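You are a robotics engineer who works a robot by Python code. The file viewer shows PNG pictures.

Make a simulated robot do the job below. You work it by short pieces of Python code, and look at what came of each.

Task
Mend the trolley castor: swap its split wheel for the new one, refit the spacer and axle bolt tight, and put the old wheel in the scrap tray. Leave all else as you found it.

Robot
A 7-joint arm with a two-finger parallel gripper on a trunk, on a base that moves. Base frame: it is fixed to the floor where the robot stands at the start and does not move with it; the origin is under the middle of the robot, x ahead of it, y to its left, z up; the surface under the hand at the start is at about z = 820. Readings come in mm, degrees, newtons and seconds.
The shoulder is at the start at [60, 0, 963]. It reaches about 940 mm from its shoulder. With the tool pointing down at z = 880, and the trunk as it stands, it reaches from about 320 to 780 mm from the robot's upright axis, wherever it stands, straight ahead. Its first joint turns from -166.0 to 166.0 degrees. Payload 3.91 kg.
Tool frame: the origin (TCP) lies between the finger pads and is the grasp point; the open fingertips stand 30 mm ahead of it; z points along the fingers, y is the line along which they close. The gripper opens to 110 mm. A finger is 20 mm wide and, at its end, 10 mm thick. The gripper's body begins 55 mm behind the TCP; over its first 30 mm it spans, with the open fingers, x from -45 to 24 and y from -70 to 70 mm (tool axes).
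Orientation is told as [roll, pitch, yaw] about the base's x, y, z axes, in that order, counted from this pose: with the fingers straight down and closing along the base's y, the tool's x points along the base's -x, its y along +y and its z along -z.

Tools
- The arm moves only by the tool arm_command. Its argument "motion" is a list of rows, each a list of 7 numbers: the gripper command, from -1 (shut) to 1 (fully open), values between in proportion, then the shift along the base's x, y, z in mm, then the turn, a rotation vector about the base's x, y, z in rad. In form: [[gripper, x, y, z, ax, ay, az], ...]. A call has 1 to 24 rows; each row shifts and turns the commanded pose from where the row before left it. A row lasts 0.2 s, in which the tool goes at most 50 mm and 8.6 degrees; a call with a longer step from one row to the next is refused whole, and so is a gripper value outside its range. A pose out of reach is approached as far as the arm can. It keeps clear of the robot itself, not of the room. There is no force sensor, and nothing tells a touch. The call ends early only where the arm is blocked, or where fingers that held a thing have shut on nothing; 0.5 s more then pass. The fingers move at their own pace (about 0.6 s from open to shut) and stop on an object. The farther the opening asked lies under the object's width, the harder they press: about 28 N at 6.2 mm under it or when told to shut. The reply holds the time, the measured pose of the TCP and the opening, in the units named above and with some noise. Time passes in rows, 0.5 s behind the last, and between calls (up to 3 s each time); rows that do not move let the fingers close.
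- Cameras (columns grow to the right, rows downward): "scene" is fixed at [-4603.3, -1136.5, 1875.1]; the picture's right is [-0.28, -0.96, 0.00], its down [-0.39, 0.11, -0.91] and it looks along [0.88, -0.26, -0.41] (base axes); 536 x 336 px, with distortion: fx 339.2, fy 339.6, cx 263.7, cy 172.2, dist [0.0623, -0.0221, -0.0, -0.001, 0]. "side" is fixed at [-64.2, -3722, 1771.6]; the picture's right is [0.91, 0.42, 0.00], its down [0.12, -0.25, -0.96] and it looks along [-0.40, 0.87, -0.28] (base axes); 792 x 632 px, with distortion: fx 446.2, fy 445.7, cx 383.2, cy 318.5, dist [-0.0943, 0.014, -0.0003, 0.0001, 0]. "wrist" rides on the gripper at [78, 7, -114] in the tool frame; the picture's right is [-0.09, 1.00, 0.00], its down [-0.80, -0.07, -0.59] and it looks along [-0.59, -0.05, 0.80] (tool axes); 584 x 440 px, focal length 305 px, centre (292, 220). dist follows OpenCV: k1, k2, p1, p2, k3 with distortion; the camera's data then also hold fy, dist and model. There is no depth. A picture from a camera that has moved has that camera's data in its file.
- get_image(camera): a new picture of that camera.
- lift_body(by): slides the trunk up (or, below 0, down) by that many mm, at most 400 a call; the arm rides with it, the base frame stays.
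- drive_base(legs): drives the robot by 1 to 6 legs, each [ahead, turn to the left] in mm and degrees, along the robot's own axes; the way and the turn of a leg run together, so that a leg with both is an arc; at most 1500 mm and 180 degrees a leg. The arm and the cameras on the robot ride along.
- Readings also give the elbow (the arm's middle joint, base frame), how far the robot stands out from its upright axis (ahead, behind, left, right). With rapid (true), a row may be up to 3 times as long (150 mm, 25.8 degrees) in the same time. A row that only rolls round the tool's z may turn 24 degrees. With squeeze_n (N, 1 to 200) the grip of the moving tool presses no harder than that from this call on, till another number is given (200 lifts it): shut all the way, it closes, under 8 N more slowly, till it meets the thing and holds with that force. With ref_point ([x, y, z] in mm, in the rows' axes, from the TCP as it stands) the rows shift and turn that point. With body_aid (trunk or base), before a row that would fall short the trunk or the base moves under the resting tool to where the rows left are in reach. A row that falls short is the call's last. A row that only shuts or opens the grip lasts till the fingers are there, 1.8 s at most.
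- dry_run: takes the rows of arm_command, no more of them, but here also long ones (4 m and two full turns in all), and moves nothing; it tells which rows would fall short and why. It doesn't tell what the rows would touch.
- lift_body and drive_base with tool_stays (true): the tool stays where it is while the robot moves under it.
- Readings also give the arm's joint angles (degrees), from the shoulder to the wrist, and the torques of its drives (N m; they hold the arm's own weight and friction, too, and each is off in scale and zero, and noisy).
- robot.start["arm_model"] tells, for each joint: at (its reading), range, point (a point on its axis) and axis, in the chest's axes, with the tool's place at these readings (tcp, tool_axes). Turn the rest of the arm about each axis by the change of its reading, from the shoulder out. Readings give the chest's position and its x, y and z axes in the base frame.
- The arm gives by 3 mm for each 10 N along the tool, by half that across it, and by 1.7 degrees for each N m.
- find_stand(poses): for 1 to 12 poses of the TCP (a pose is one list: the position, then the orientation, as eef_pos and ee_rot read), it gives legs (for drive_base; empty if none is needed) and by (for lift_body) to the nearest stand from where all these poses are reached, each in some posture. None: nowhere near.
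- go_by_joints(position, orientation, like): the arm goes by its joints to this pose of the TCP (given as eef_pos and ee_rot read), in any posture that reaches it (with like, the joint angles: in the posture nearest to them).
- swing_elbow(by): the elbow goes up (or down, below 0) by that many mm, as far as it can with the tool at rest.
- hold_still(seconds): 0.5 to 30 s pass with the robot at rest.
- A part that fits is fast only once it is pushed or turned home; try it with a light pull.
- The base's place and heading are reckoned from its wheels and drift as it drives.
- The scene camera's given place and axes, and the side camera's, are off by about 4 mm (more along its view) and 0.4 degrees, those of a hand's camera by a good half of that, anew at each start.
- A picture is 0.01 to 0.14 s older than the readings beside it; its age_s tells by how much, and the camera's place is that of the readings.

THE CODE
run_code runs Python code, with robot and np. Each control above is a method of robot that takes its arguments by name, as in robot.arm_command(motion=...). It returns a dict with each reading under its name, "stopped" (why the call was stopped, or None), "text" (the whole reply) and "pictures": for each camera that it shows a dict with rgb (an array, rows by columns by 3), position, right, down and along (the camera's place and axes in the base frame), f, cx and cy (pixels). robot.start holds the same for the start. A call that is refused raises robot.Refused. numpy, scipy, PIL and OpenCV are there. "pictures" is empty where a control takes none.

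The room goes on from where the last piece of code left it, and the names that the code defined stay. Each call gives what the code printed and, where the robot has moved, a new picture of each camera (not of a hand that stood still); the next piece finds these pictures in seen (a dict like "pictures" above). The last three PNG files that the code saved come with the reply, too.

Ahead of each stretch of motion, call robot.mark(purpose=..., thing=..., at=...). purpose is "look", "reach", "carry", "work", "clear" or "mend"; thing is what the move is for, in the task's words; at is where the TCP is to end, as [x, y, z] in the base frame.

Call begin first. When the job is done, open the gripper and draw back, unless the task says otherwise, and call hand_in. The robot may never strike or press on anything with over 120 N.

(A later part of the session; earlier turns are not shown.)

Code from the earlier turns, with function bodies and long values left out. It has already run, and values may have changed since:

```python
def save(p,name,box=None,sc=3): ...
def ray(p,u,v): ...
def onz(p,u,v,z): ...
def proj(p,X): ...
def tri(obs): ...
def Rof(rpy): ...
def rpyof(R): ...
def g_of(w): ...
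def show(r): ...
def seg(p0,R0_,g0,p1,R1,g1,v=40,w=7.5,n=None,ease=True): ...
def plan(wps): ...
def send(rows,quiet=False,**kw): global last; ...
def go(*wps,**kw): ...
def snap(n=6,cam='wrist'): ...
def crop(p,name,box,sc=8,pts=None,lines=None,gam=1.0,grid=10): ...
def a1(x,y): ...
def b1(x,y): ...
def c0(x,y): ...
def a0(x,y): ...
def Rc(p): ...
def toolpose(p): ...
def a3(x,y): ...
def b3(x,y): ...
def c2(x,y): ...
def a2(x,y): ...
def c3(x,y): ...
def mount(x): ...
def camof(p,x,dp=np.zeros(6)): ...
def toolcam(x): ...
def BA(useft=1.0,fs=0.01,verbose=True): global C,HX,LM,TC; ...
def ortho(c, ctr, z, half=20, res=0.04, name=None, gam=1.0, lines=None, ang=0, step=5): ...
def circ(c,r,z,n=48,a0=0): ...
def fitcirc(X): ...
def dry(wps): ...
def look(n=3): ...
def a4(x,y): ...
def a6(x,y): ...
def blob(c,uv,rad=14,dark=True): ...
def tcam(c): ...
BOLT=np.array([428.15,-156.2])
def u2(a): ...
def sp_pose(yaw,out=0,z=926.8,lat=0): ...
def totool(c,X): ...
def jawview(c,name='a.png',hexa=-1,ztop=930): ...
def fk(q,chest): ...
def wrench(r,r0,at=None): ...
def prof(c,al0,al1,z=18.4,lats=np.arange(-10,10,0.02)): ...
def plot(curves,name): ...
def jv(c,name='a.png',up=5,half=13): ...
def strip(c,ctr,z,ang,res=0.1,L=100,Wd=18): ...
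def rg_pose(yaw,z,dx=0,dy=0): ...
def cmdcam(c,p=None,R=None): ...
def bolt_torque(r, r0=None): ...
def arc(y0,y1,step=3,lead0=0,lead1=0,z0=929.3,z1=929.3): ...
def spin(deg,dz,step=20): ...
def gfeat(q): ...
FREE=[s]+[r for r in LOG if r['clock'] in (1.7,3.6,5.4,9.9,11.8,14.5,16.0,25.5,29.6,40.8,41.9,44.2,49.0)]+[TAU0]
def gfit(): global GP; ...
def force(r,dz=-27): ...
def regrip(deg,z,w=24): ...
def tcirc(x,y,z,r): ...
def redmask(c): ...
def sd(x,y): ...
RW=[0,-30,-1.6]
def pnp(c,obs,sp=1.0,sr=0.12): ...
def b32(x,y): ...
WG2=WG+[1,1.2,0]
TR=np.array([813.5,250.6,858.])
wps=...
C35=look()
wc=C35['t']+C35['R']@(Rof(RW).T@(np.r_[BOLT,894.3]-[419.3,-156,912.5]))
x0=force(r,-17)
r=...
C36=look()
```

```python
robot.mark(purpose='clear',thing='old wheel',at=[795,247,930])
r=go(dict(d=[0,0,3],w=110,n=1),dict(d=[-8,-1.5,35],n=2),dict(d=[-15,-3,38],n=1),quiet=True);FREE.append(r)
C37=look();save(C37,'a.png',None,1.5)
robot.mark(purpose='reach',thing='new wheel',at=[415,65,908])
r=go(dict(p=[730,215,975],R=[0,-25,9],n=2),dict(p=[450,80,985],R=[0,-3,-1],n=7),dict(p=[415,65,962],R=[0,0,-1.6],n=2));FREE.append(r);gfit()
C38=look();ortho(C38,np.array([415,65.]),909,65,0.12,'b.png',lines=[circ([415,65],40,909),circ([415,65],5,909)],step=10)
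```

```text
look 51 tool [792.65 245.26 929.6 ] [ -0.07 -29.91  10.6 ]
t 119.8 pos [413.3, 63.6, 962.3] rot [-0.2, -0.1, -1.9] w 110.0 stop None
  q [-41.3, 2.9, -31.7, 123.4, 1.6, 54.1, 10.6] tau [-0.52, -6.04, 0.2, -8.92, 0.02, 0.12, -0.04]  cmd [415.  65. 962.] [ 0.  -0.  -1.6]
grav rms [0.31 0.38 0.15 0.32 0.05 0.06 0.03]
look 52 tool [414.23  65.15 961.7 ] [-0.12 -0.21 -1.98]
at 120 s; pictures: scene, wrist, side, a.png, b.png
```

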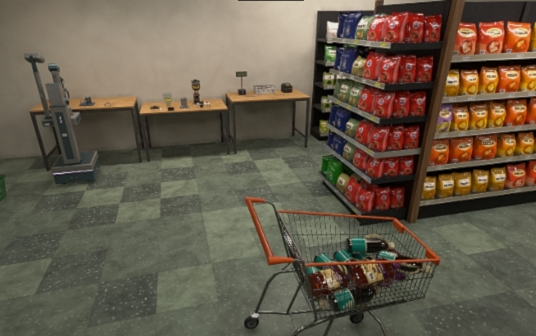

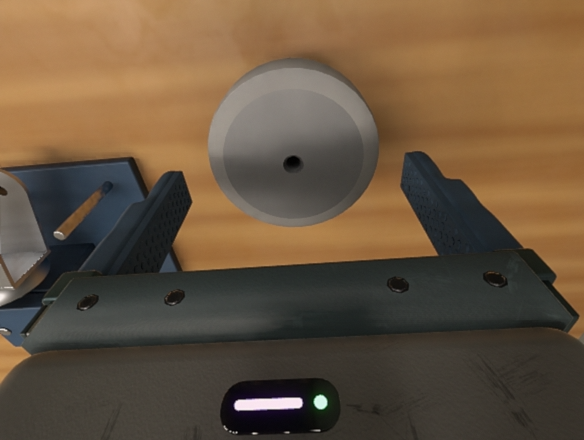

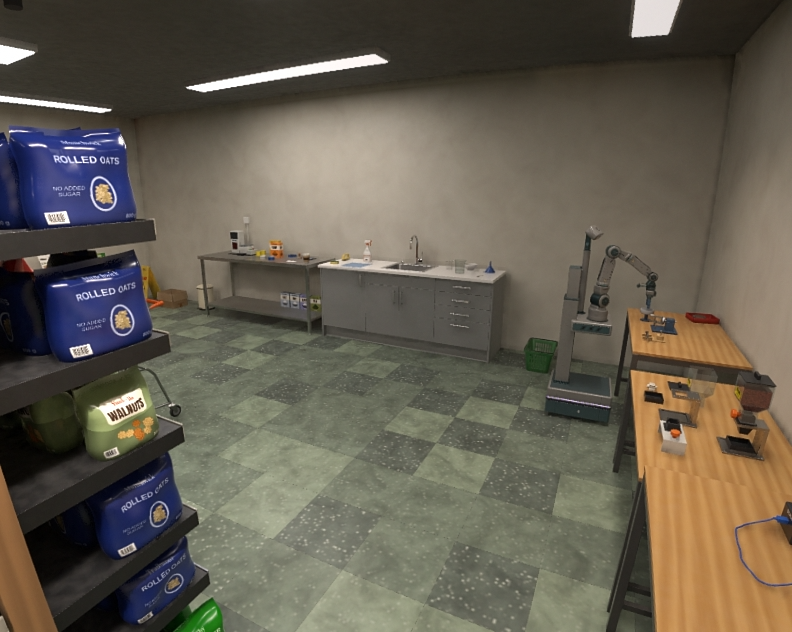

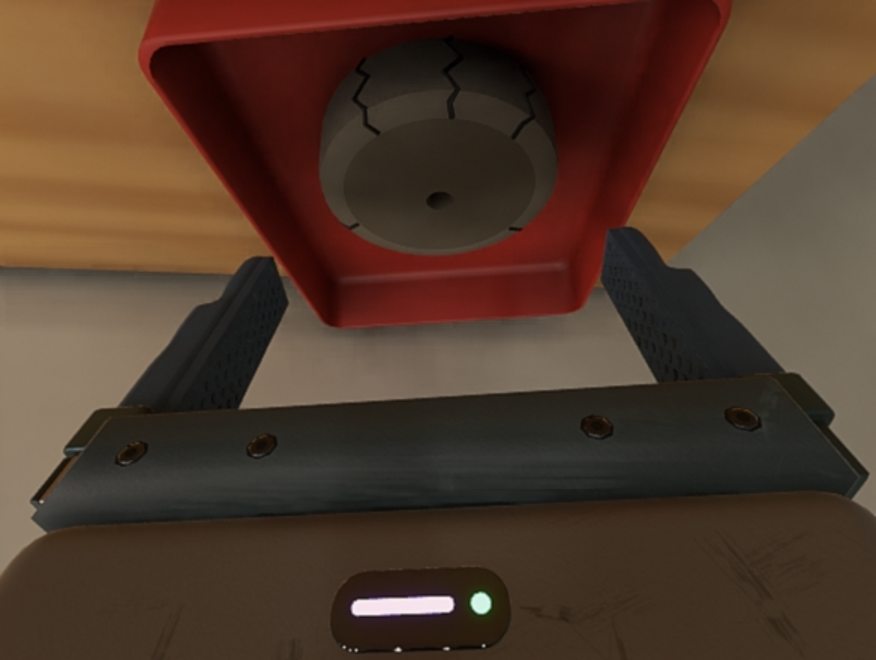

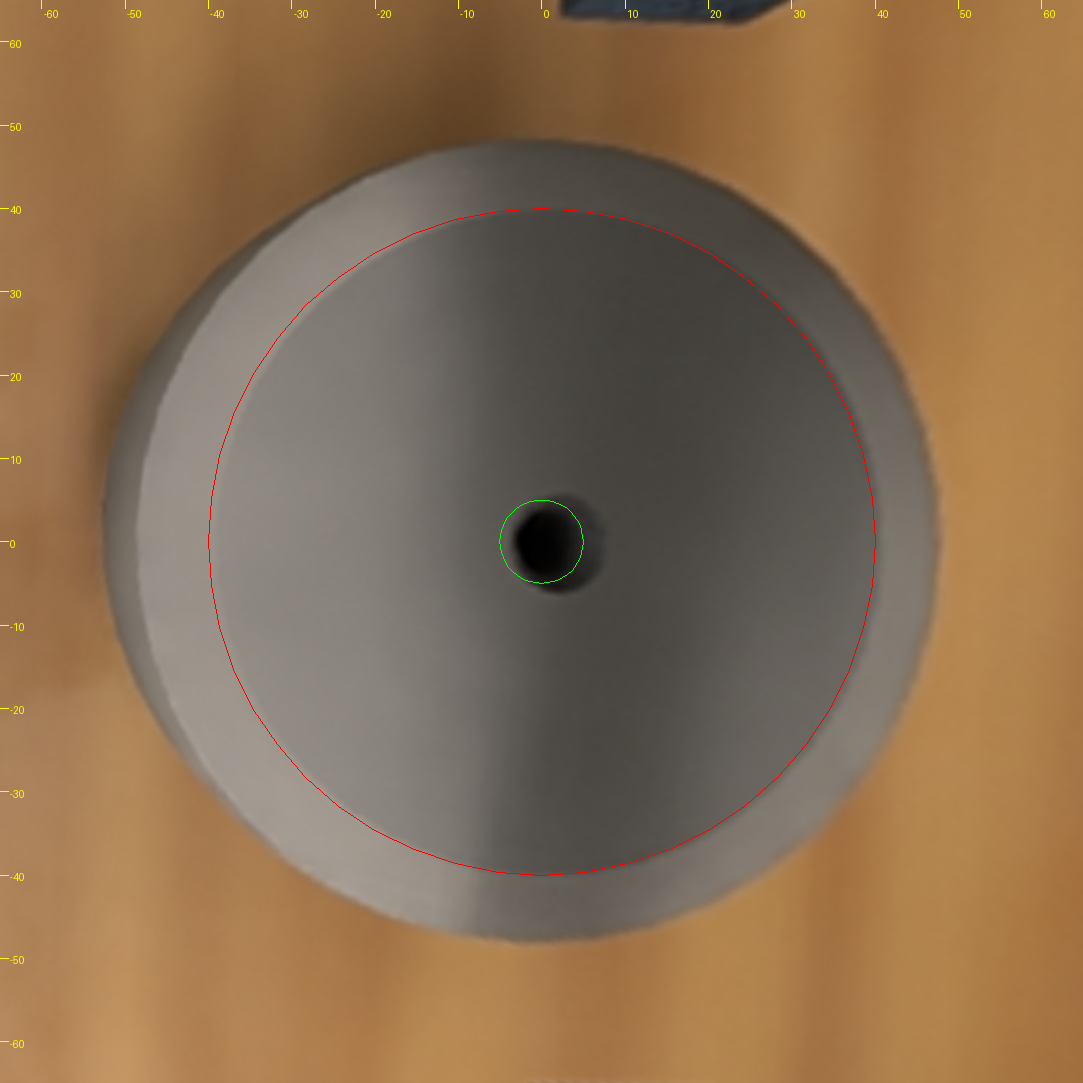

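```python
r=go(dict(p=[416.3,65.2,920],n=2),dict(p=[416.3,65.2,908],n=1),dict(w=85,n=1));force(r,-15)
C39=look();ortho(tcam(C39),np.array([0,0.]),1,60,0.12,'a.png',lines=[circ([0,0],40,1),circ([0,0],5.7,3.7)],step=10)
crop(C38,'c.png',(0,140,200,345),5,gam=.7)
```

```text
t 121.3 pos [415.6, 63.9, 907.4] rot [-0.2, -0.1, -1.9] w 99.5 stop None
  q [-42.9, 9.2, -35.1, 127.6, 7.1, 45.0, 5.0] tau [-0.34, -7.46, -0.04, -7.97, 0.13, -0.07, -0.06]  cmd [416.3  65.2 908. ] [ 0.  -0.  -1.6]
  F [-0.46 -0.66 -1.7 ] Mz 0.0 fk [415.65  64.47 908.35]
look 53 tool [416.13  64.46 906.96] [-0.2  -0.1  -1.88]
at 121 s; pictures: scene, wrist, side, a.png, c.png
```

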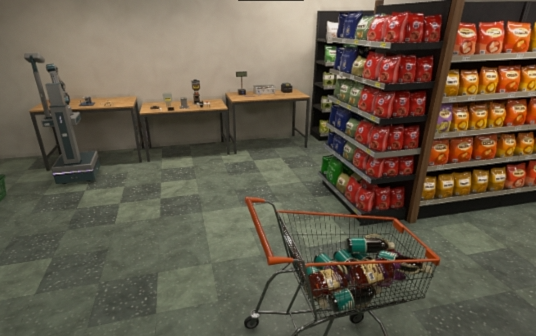

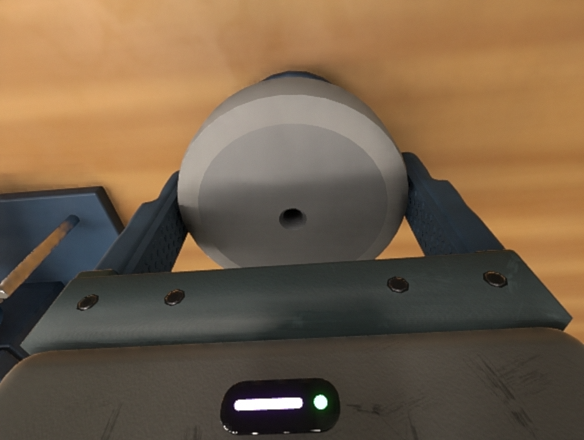

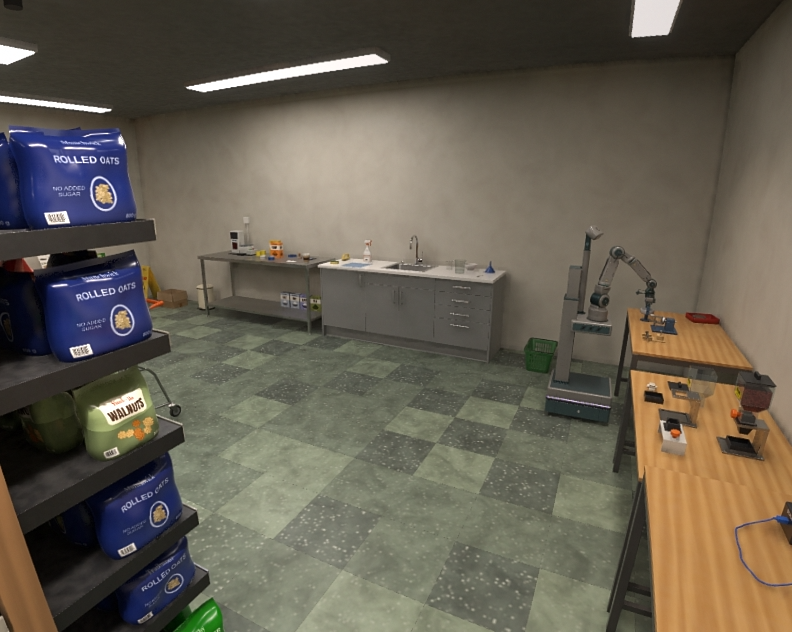

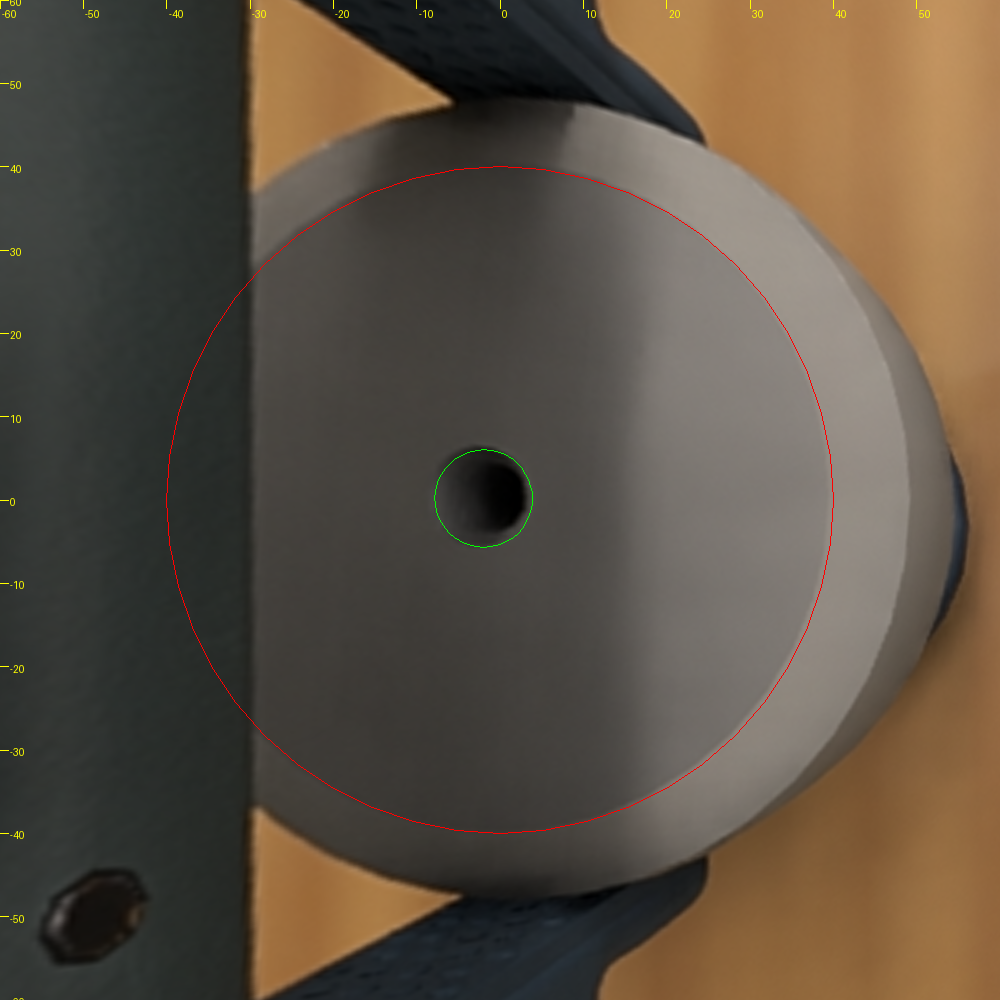

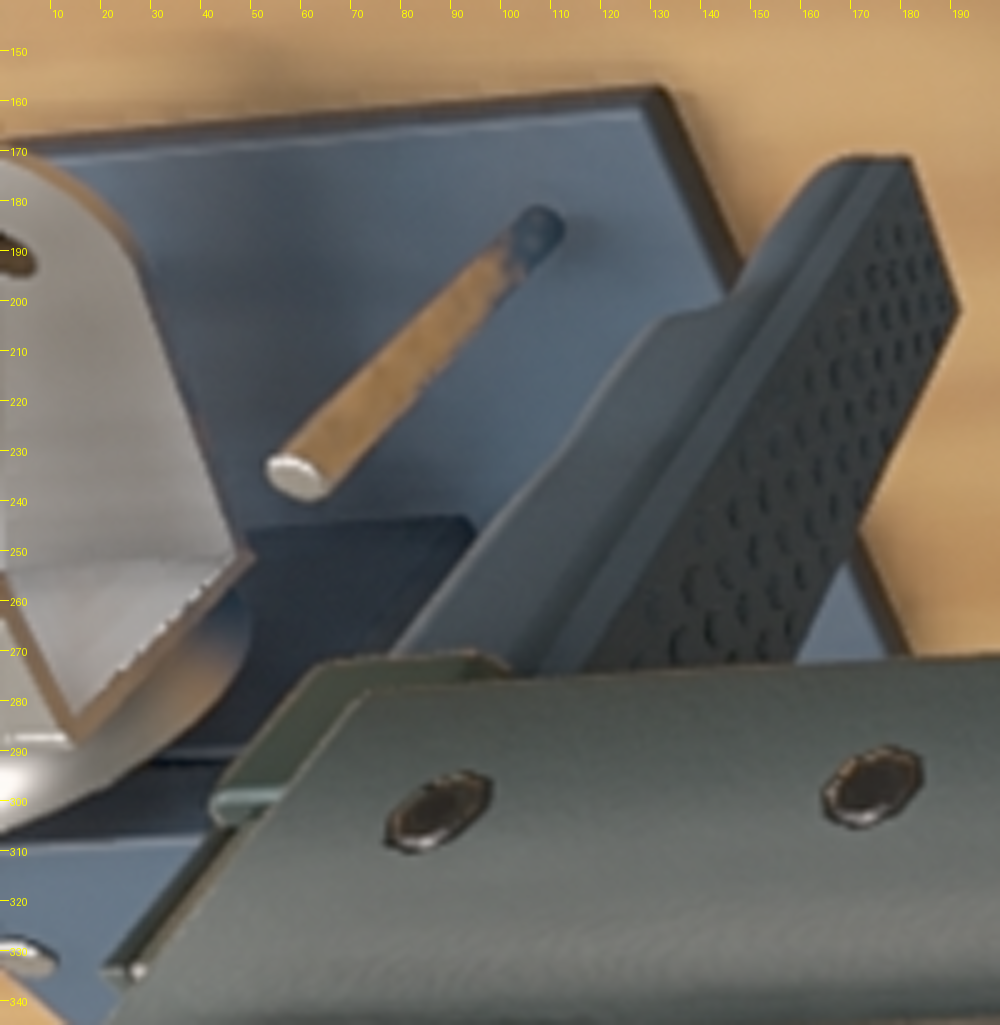

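```python
robot.mark(purpose='carry',thing='new wheel',at=[428.6,-156,910])
JA=u2(-1.6);WI=np.array([428.8,-155.9,910.3])
wps=[dict(d=[0,0,14],n=1),dict(d=[-1,-1,28],n=1),dict(p=[392,20,955],n=2),dict(p=[348,-110,935],n=4),dict(p=WI-84*JA+[0,4,3],n=2),dict(p=WI-76*JA,n=1)]
dry([dict(w_,n=1) for w_ in wps])
r=go(*wps);x0=force(r,-15)
C40=look();c=cmdcam(C40);crop(C40,'a.png',(130,40,460,280),4,lines=[proj(c,circ(BOLT,13,922.5)),tcirc(0,0,-1,40)],pts=[proj(c,LM[n]) for n in ['pin','pin2','screwN','plateN']])
```

```text
every row is in reach
t 124.0 pos [351.2, -154.3, 910.7] rot [-0.1, 0.0, -1.9] w 99.5 stop None
  q [-23.8, 5.2, -53.7, 132.6, 5.9, 44.4, -32.1] tau [-0.8, -5.31, 0.09, -8.09, 0.06, 0.01, -0.01]  cmd [ 352.83 -153.78  910.3 ] [ 0.  -0.  -1.6]
  F [-0.34 -0.13 -2.41] Mz 0.03 fk [ 351.45 -154.06  911.73]
look 54 tool [ 351.85 -154.44  910.1 ] [-0.13 -0.06 -1.91]
at 124 s; pictures: scene, wrist, side, a.png
```

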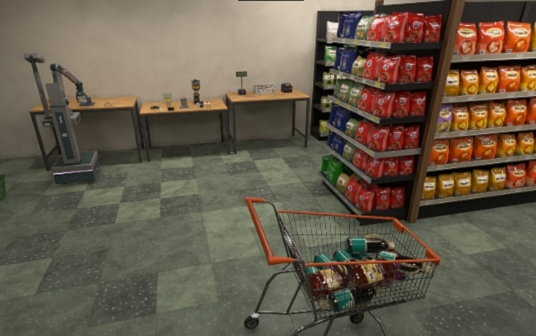

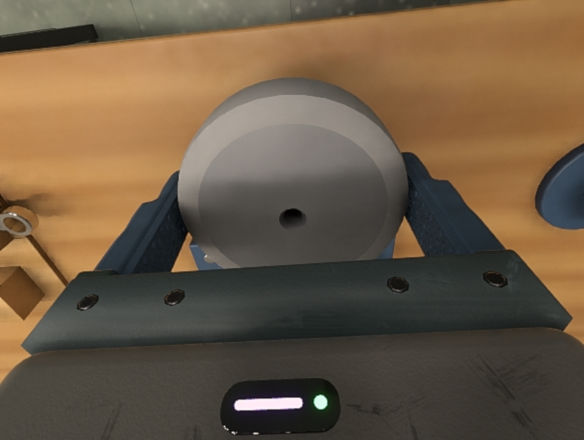

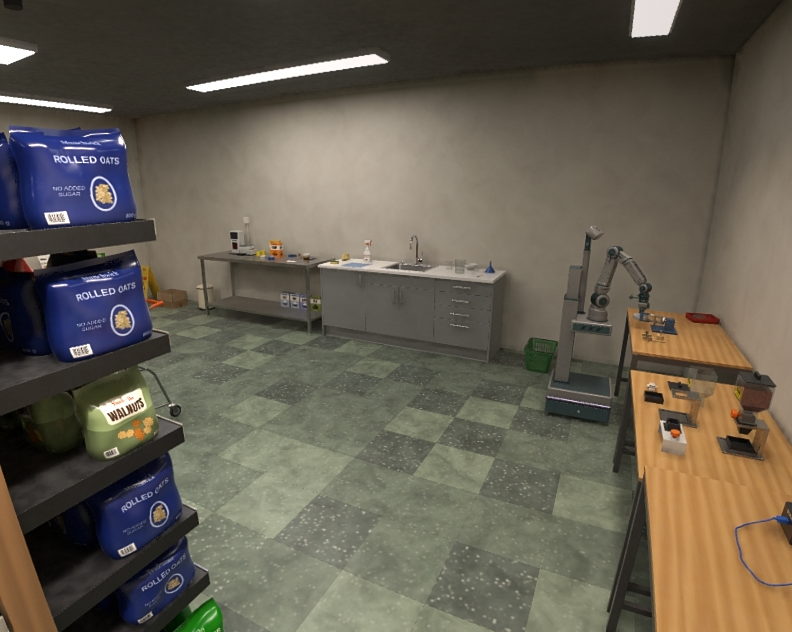

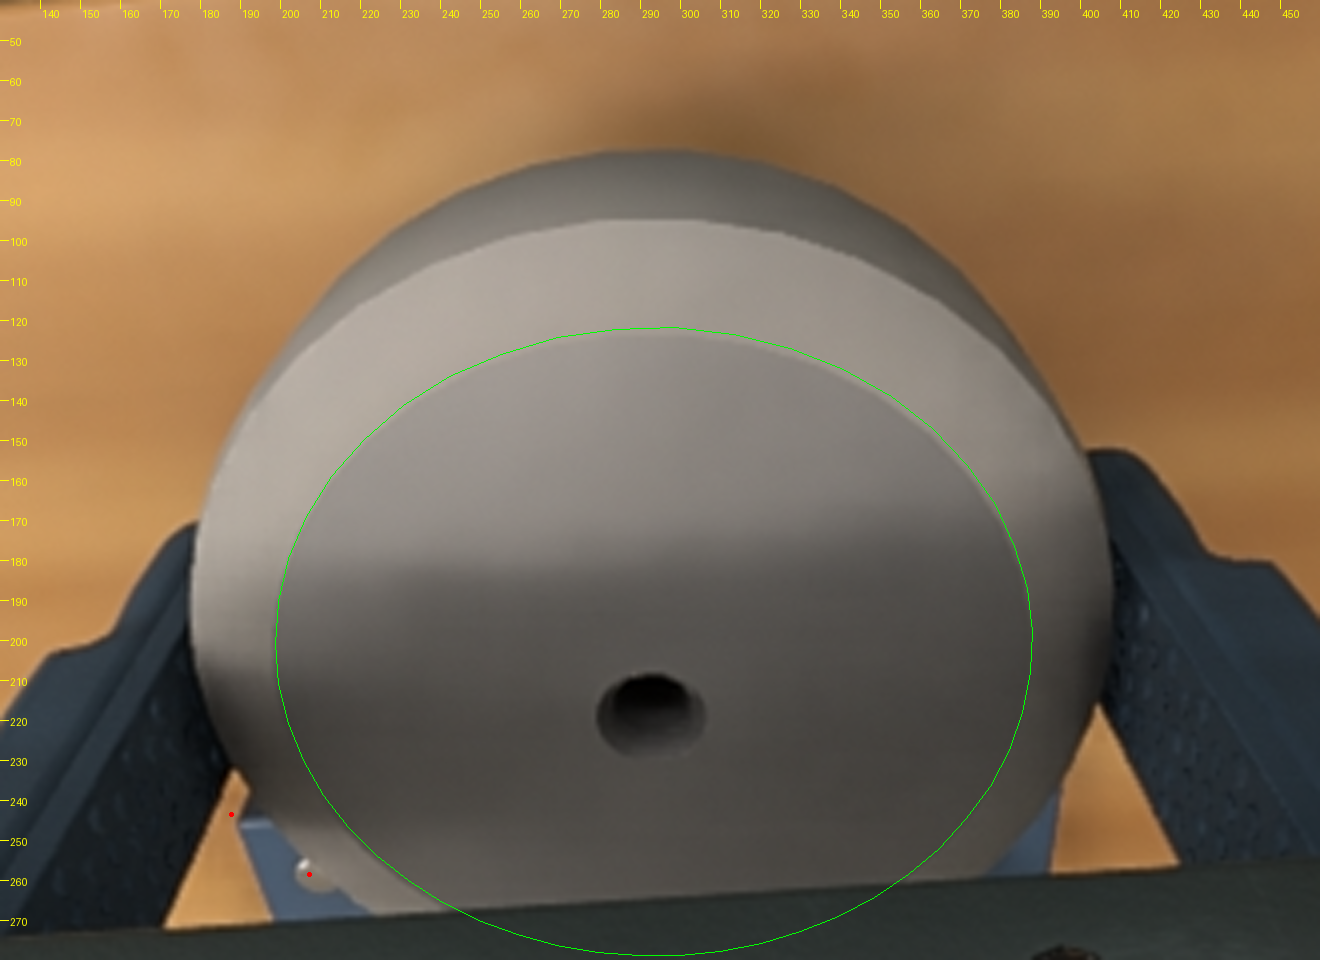

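```python
for back,n in [(55,3),(28,3),(6,3)]:
    r=go(dict(p=WI-back*JA+[0,0.4,0],n=n));x=force(r,-15)
    if abs(x[0]-x0[0])>4: break
C41=look();c=cmdcam(C41);crop(C41,'a.png',(200,140,400,280),6,lines=[proj(c,circ(BOLT,13,922.5)),tcirc(0,0,-1,40)],gam=.8)
```

```text
t 125.0 pos [372.6, -153.9, 910.7] rot [0.0, 0.0, -1.8] w 99.5 stop None
  q [-26.0, 9.7, -56.0, 129.5, 11.3, 45.6, -35.8] tau [-0.75, -5.95, -0.7, -8.07, 0.08, 0.03, -0.08]  cmd [ 373.82 -153.96  910.3 ] [ 0.  -0.  -1.6]
  F [-0.4  -0.3  -2.52] Mz -0.02 fk [ 373.14 -152.73  911.74]
t 126.0 pos [399.1, -154.2, 909.5] rot [-0.1, 0.0, -1.9] w 99.5 stop None
  q [-23.3, 14.4, -53.4, 125.3, 15.7, 47.0, -38.1] tau [-0.45, -7.38, -0.85, -8.89, 0.08, 0.02, 0.0]  cmd [ 400.81 -154.72  910.3 ] [ 0.  -0.  -1.6]
  F [-0.33 -0.1  -4.57] Mz 0.05 fk [ 400.3  -155.21  910.09]
t 127.0 pos [421.6, -156.1, 908.8] rot [-0.1, 0.0, -1.9] w 99.5 stop None
  q [-21.5, 17.4, -51.5, 121.8, 18.1, 48.5, -39.0] tau [-1.01, -9.76, -1.72, -12.27, 0.12, -0.53, 0.02]  cmd [ 422.8  -155.33  910.3 ] [ 0.  -0.  -1.6]
  F [ -2.55   1.17 -11.21] Mz 0.05 fk [ 421.71 -156.21  910.29]
look 55 tool [ 422.26 -157.19  909.67] [-0.13 -0.11 -1.87]
at 127 s; pictures: scene, wrist, side, a.png
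```

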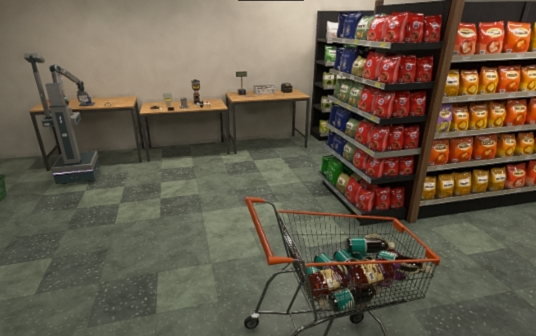

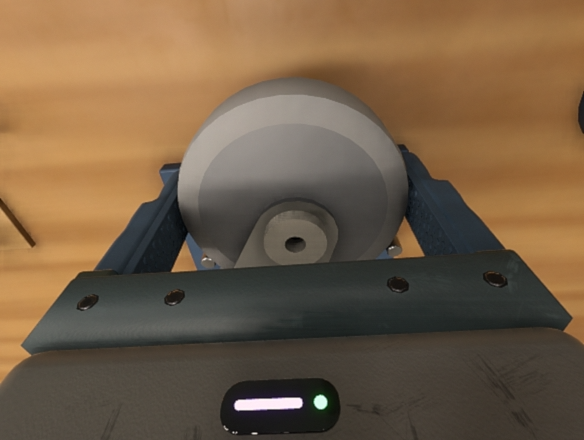

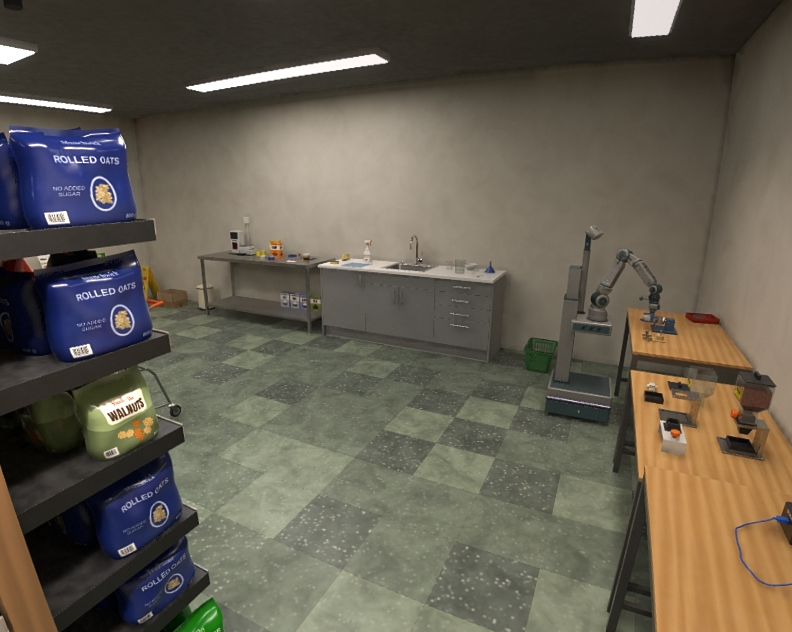

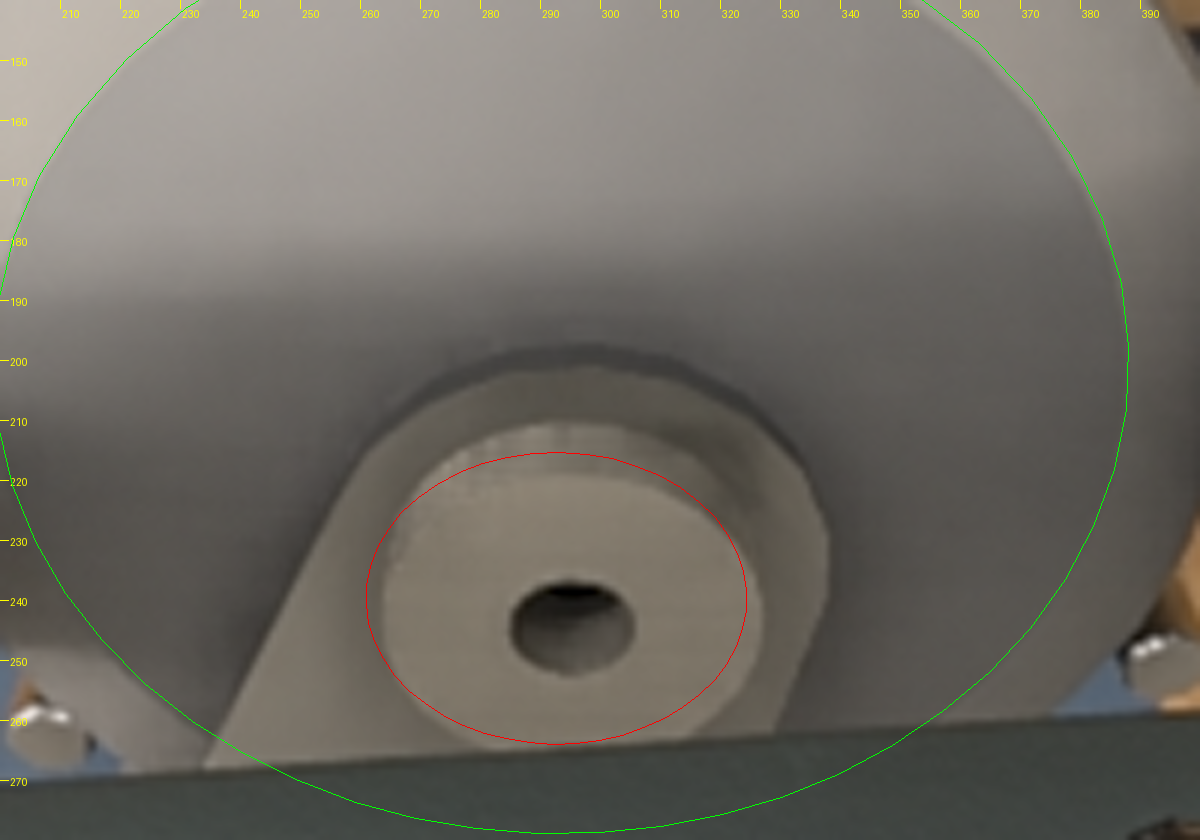

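```python
r=go(dict(p=WI-4*JA+[0,1.5,-3],n=1),dict(p=WI+1.0*JA+[0,1.6,-3],n=2));x=force(r,-15)
C42=look(6)
def wheelcheck(c,name):
    q=tcam(c)
    ortho(q,np.array([0,0.]),14,45,0.08,name,lines=[circ([0,0],13,14),circ([0,0],4.5,14),circ([0,0],40,0.5)],step=5,gam=.7)
wheelcheck(C42,'a.png');crop(C42,'b.png',(180,140,420,280),6,gam=.7)
```

```text
t 127.9 pos [429.8, -155.9, 908.5] rot [-0.1, 0.0, -1.8] w 99.5 stop None
  q [-21.0, 18.6, -50.7, 120.7, 19.0, 48.9, -39.1] tau [-1.18, -8.5, -0.68, -9.08, 0.46, -0.07, 0.0]  cmd [ 429.8  -154.33  907.3 ] [ 0.  -0.  -1.6]
  F [-2.09 -1.47 -3.5 ] Mz 0.06 fk [ 429.09 -154.77  908.5 ]
look 56 tool [ 428.41 -156.89  906.77] [-0.16  0.11 -1.9 ]
at 128 s; pictures: scene, wrist, side, a.png, b.png
```

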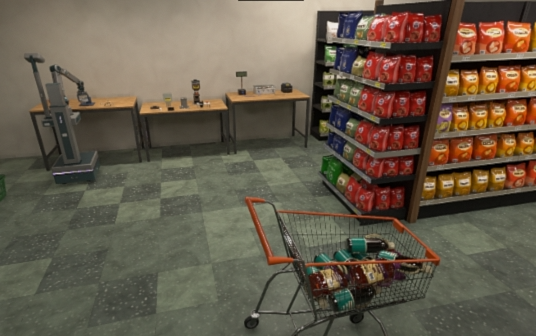

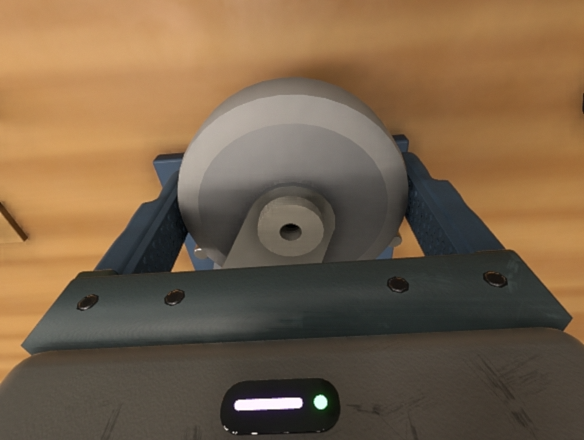

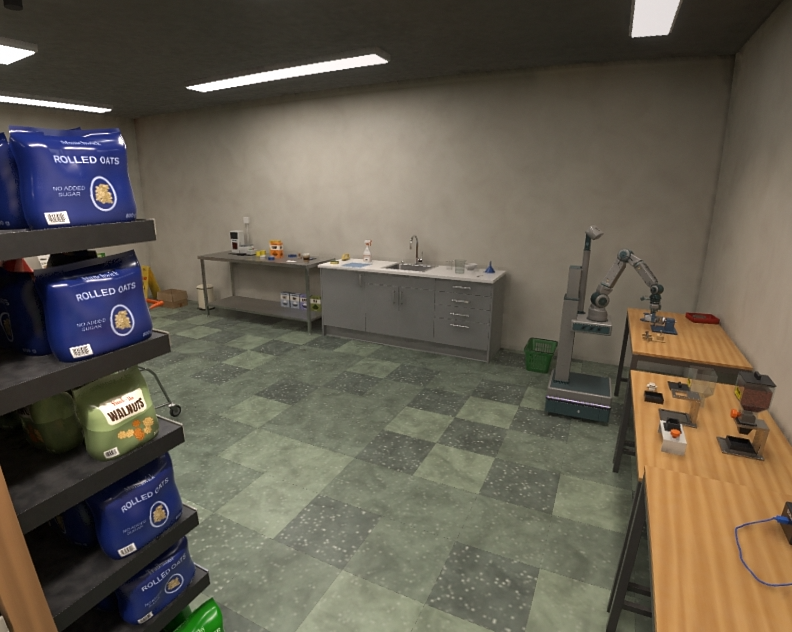

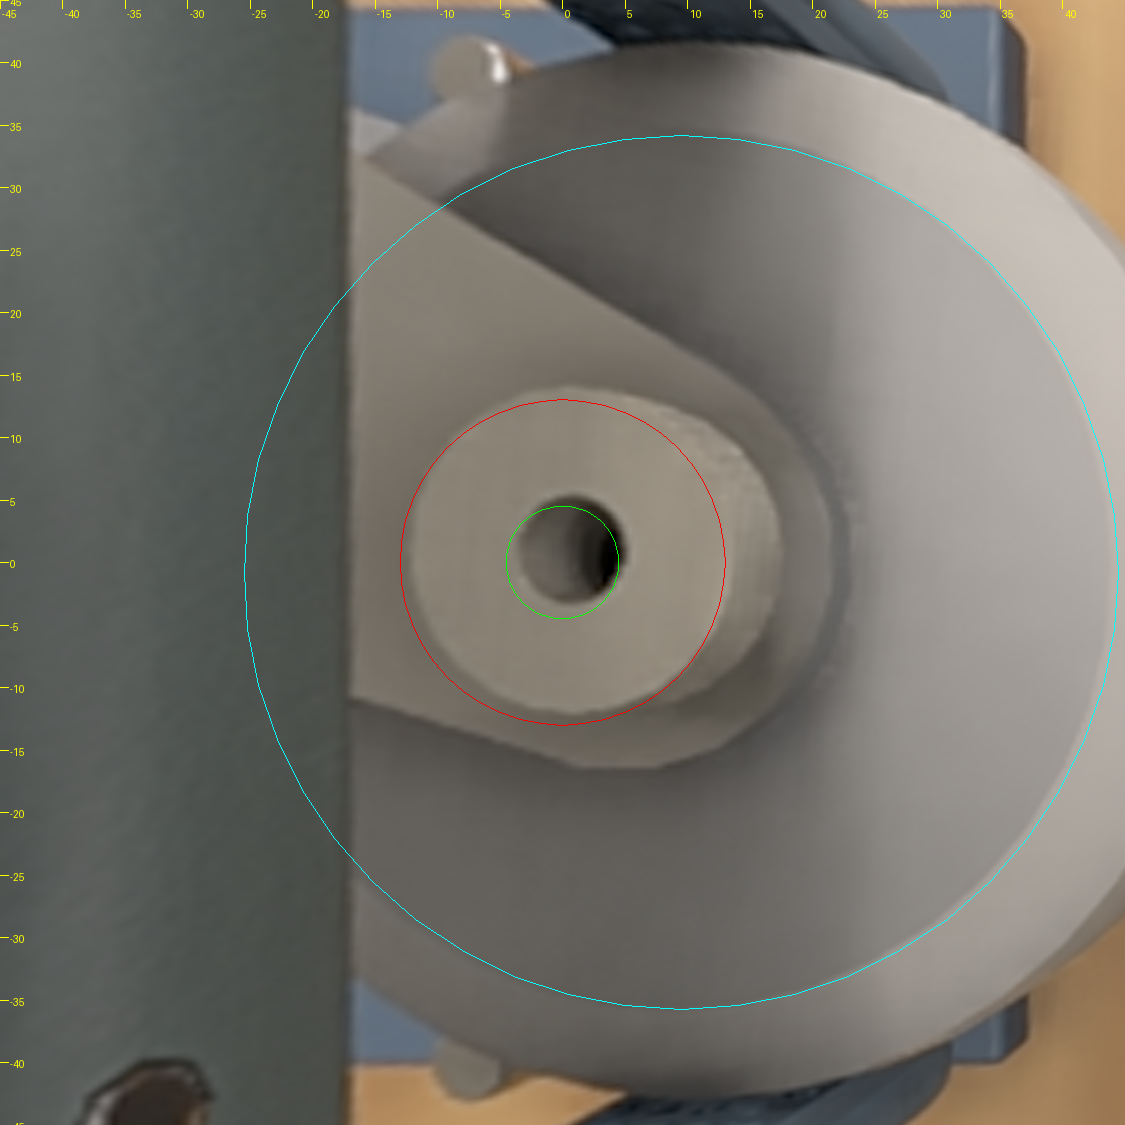

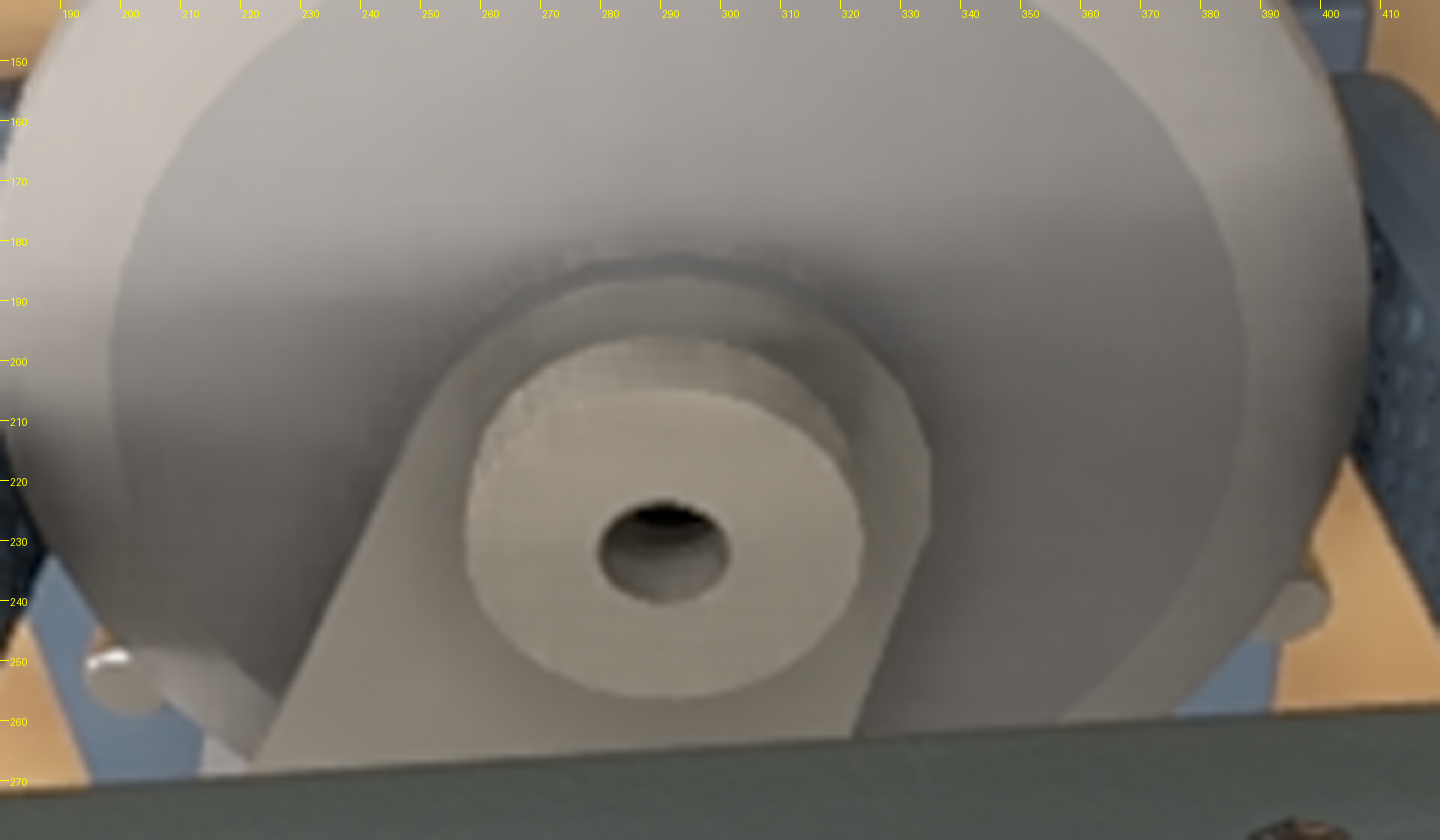

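```python
r=go(dict(d=[-1.2,-1.0,-1.2],n=1));x=force(r,-15)
C43=look(6);wheelcheck(C43,'a.png')
ortho(tcam(C43),np.array([0,0.]),0.5,55,0.1,'b.png',lines=[circ([0,0],40,0.5)],step=5,gam=.7)
```

```text
t 128.3 pos [429.9, -155.9, 908.1] rot [-0.1, -0.1, -1.8] w 99.5 stop None
  q [-20.9, 18.5, -50.7, 120.8, 19.1, 48.7, -39.3] tau [0.5, -7.94, -1.56, -5.98, -0.37, 0.28, -0.02]  cmd [ 428.6  -155.33  906.1 ] [ 0.  -0.  -1.6]
  F [2.41 1.12 0.28] Mz 0.04 fk [ 429.04 -155.12  908.63]
look 57 tool [ 429.95 -155.42  908.53] [-0.1  -0.16 -1.92]
at 128 s; pictures: scene, wrist, side, a.png, b.png
```

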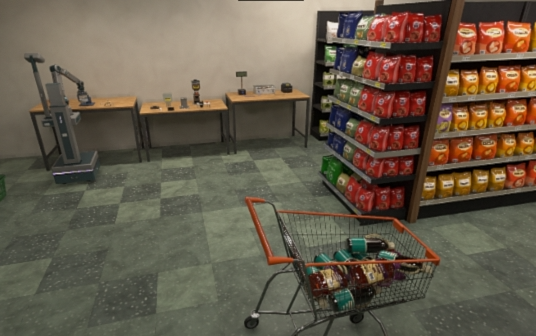

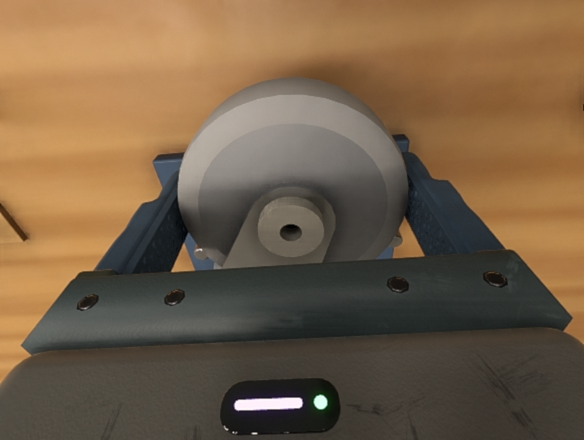

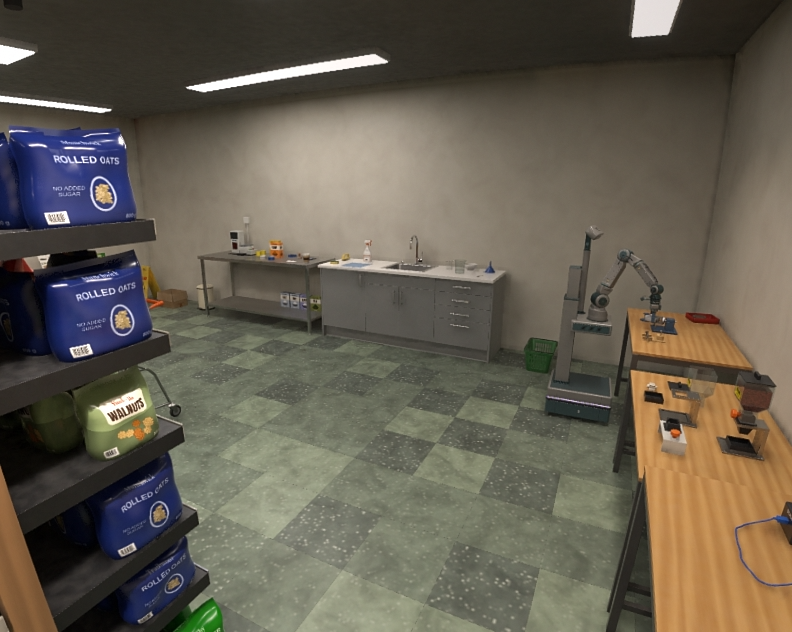

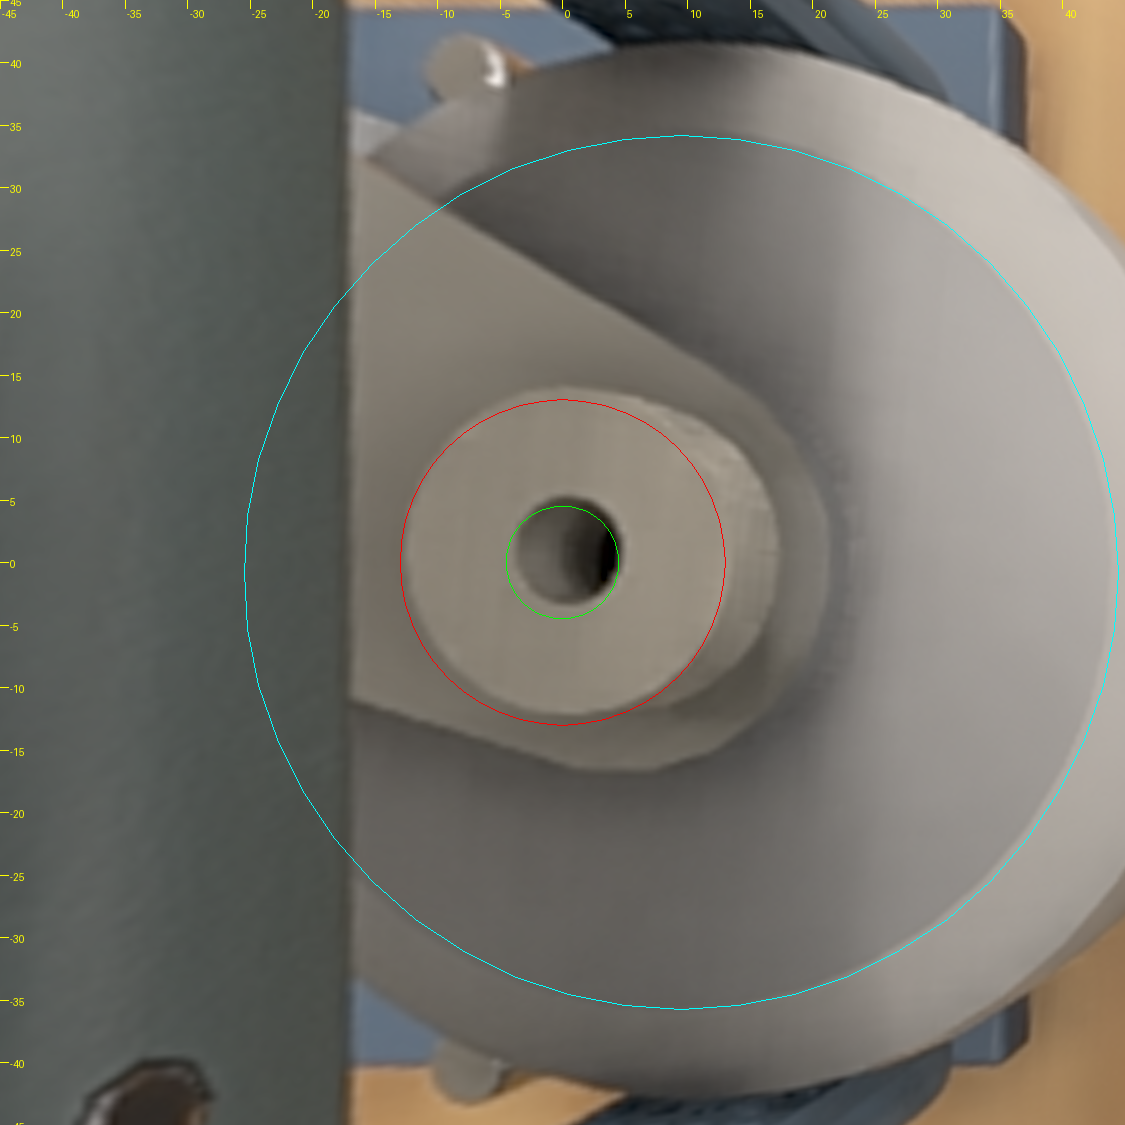

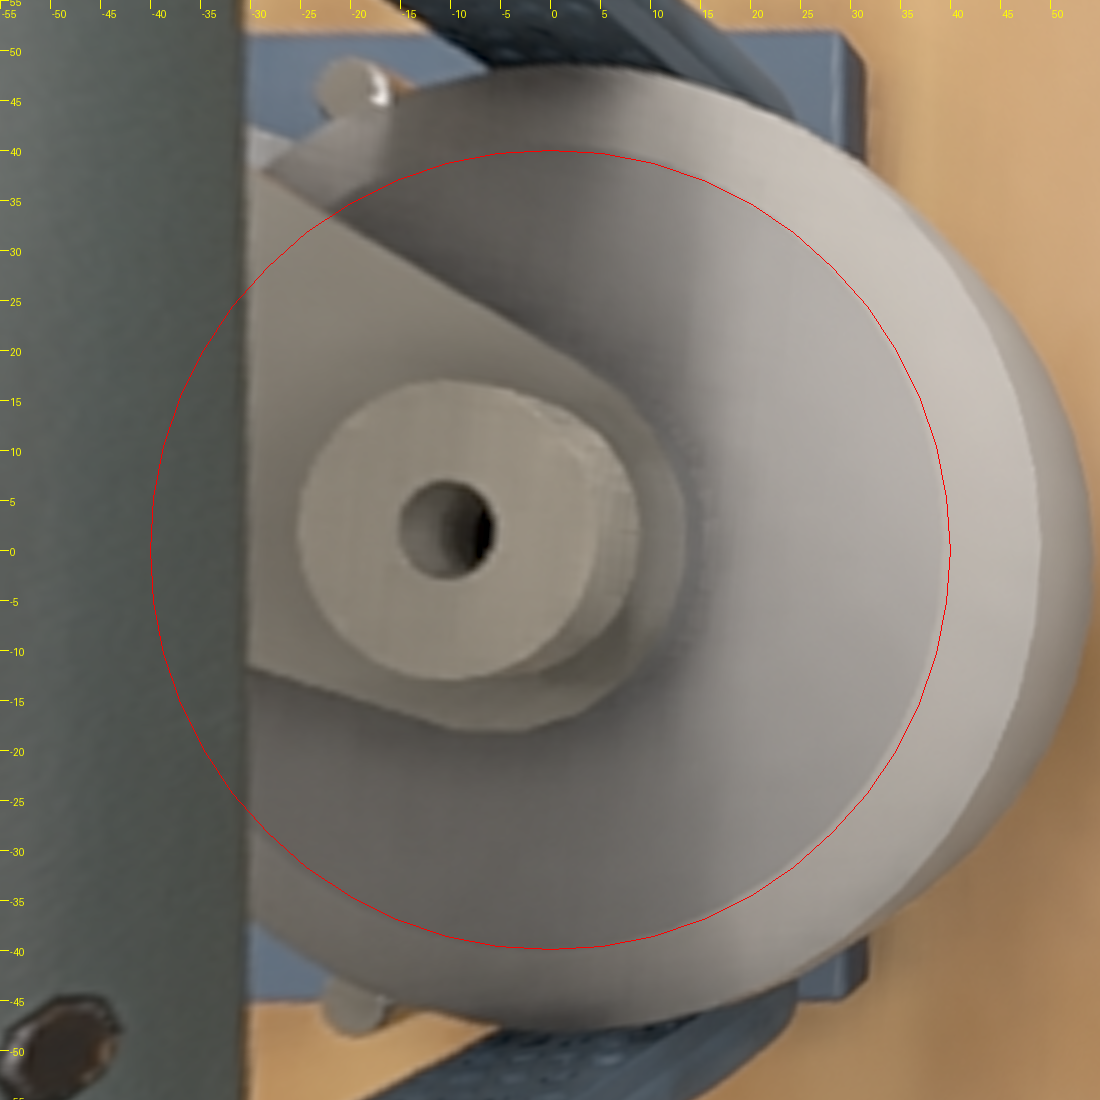

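```python
robot.mark(purpose='clear',thing='new wheel',at=[428.8,-155.2,965])
r=go(dict(d=[0.2,0.1,0.9],n=1),dict(w=110,n=2),dict(d=[0,0,22],n=1),dict(d=[0,0,38],n=1));FREE.append(r);gfit()
C44=look(6)
ortho(C44,BOLT,909.5,55,0.1,'b.png',lines=[circ(BOLT,40,909.5),circ(BOLT,13,922.5)],step=5,gam=.8)
```

```text
t 129.8 pos [428.6, -155.1, 966.7] rot [-0.1, -0.2, -1.9] w 110.0 stop None
  q [-25.2, 11.8, -53.6, 116.4, 11.3, 56.8, -32.2] tau [0.18, -6.97, -0.71, -9.11, 0.05, 0.17, -0.07]  cmd [ 428.8  -155.23  967.  ] [ 0.  -0.  -1.6]
grav rms [0.32 0.41 0.14 0.33 0.05 0.06 0.02]
look 58 tool [ 429.27 -155.76  967.  ] [-0.15 -0.13 -1.96]
at 130 s; pictures: scene, wrist, side, b.png
```

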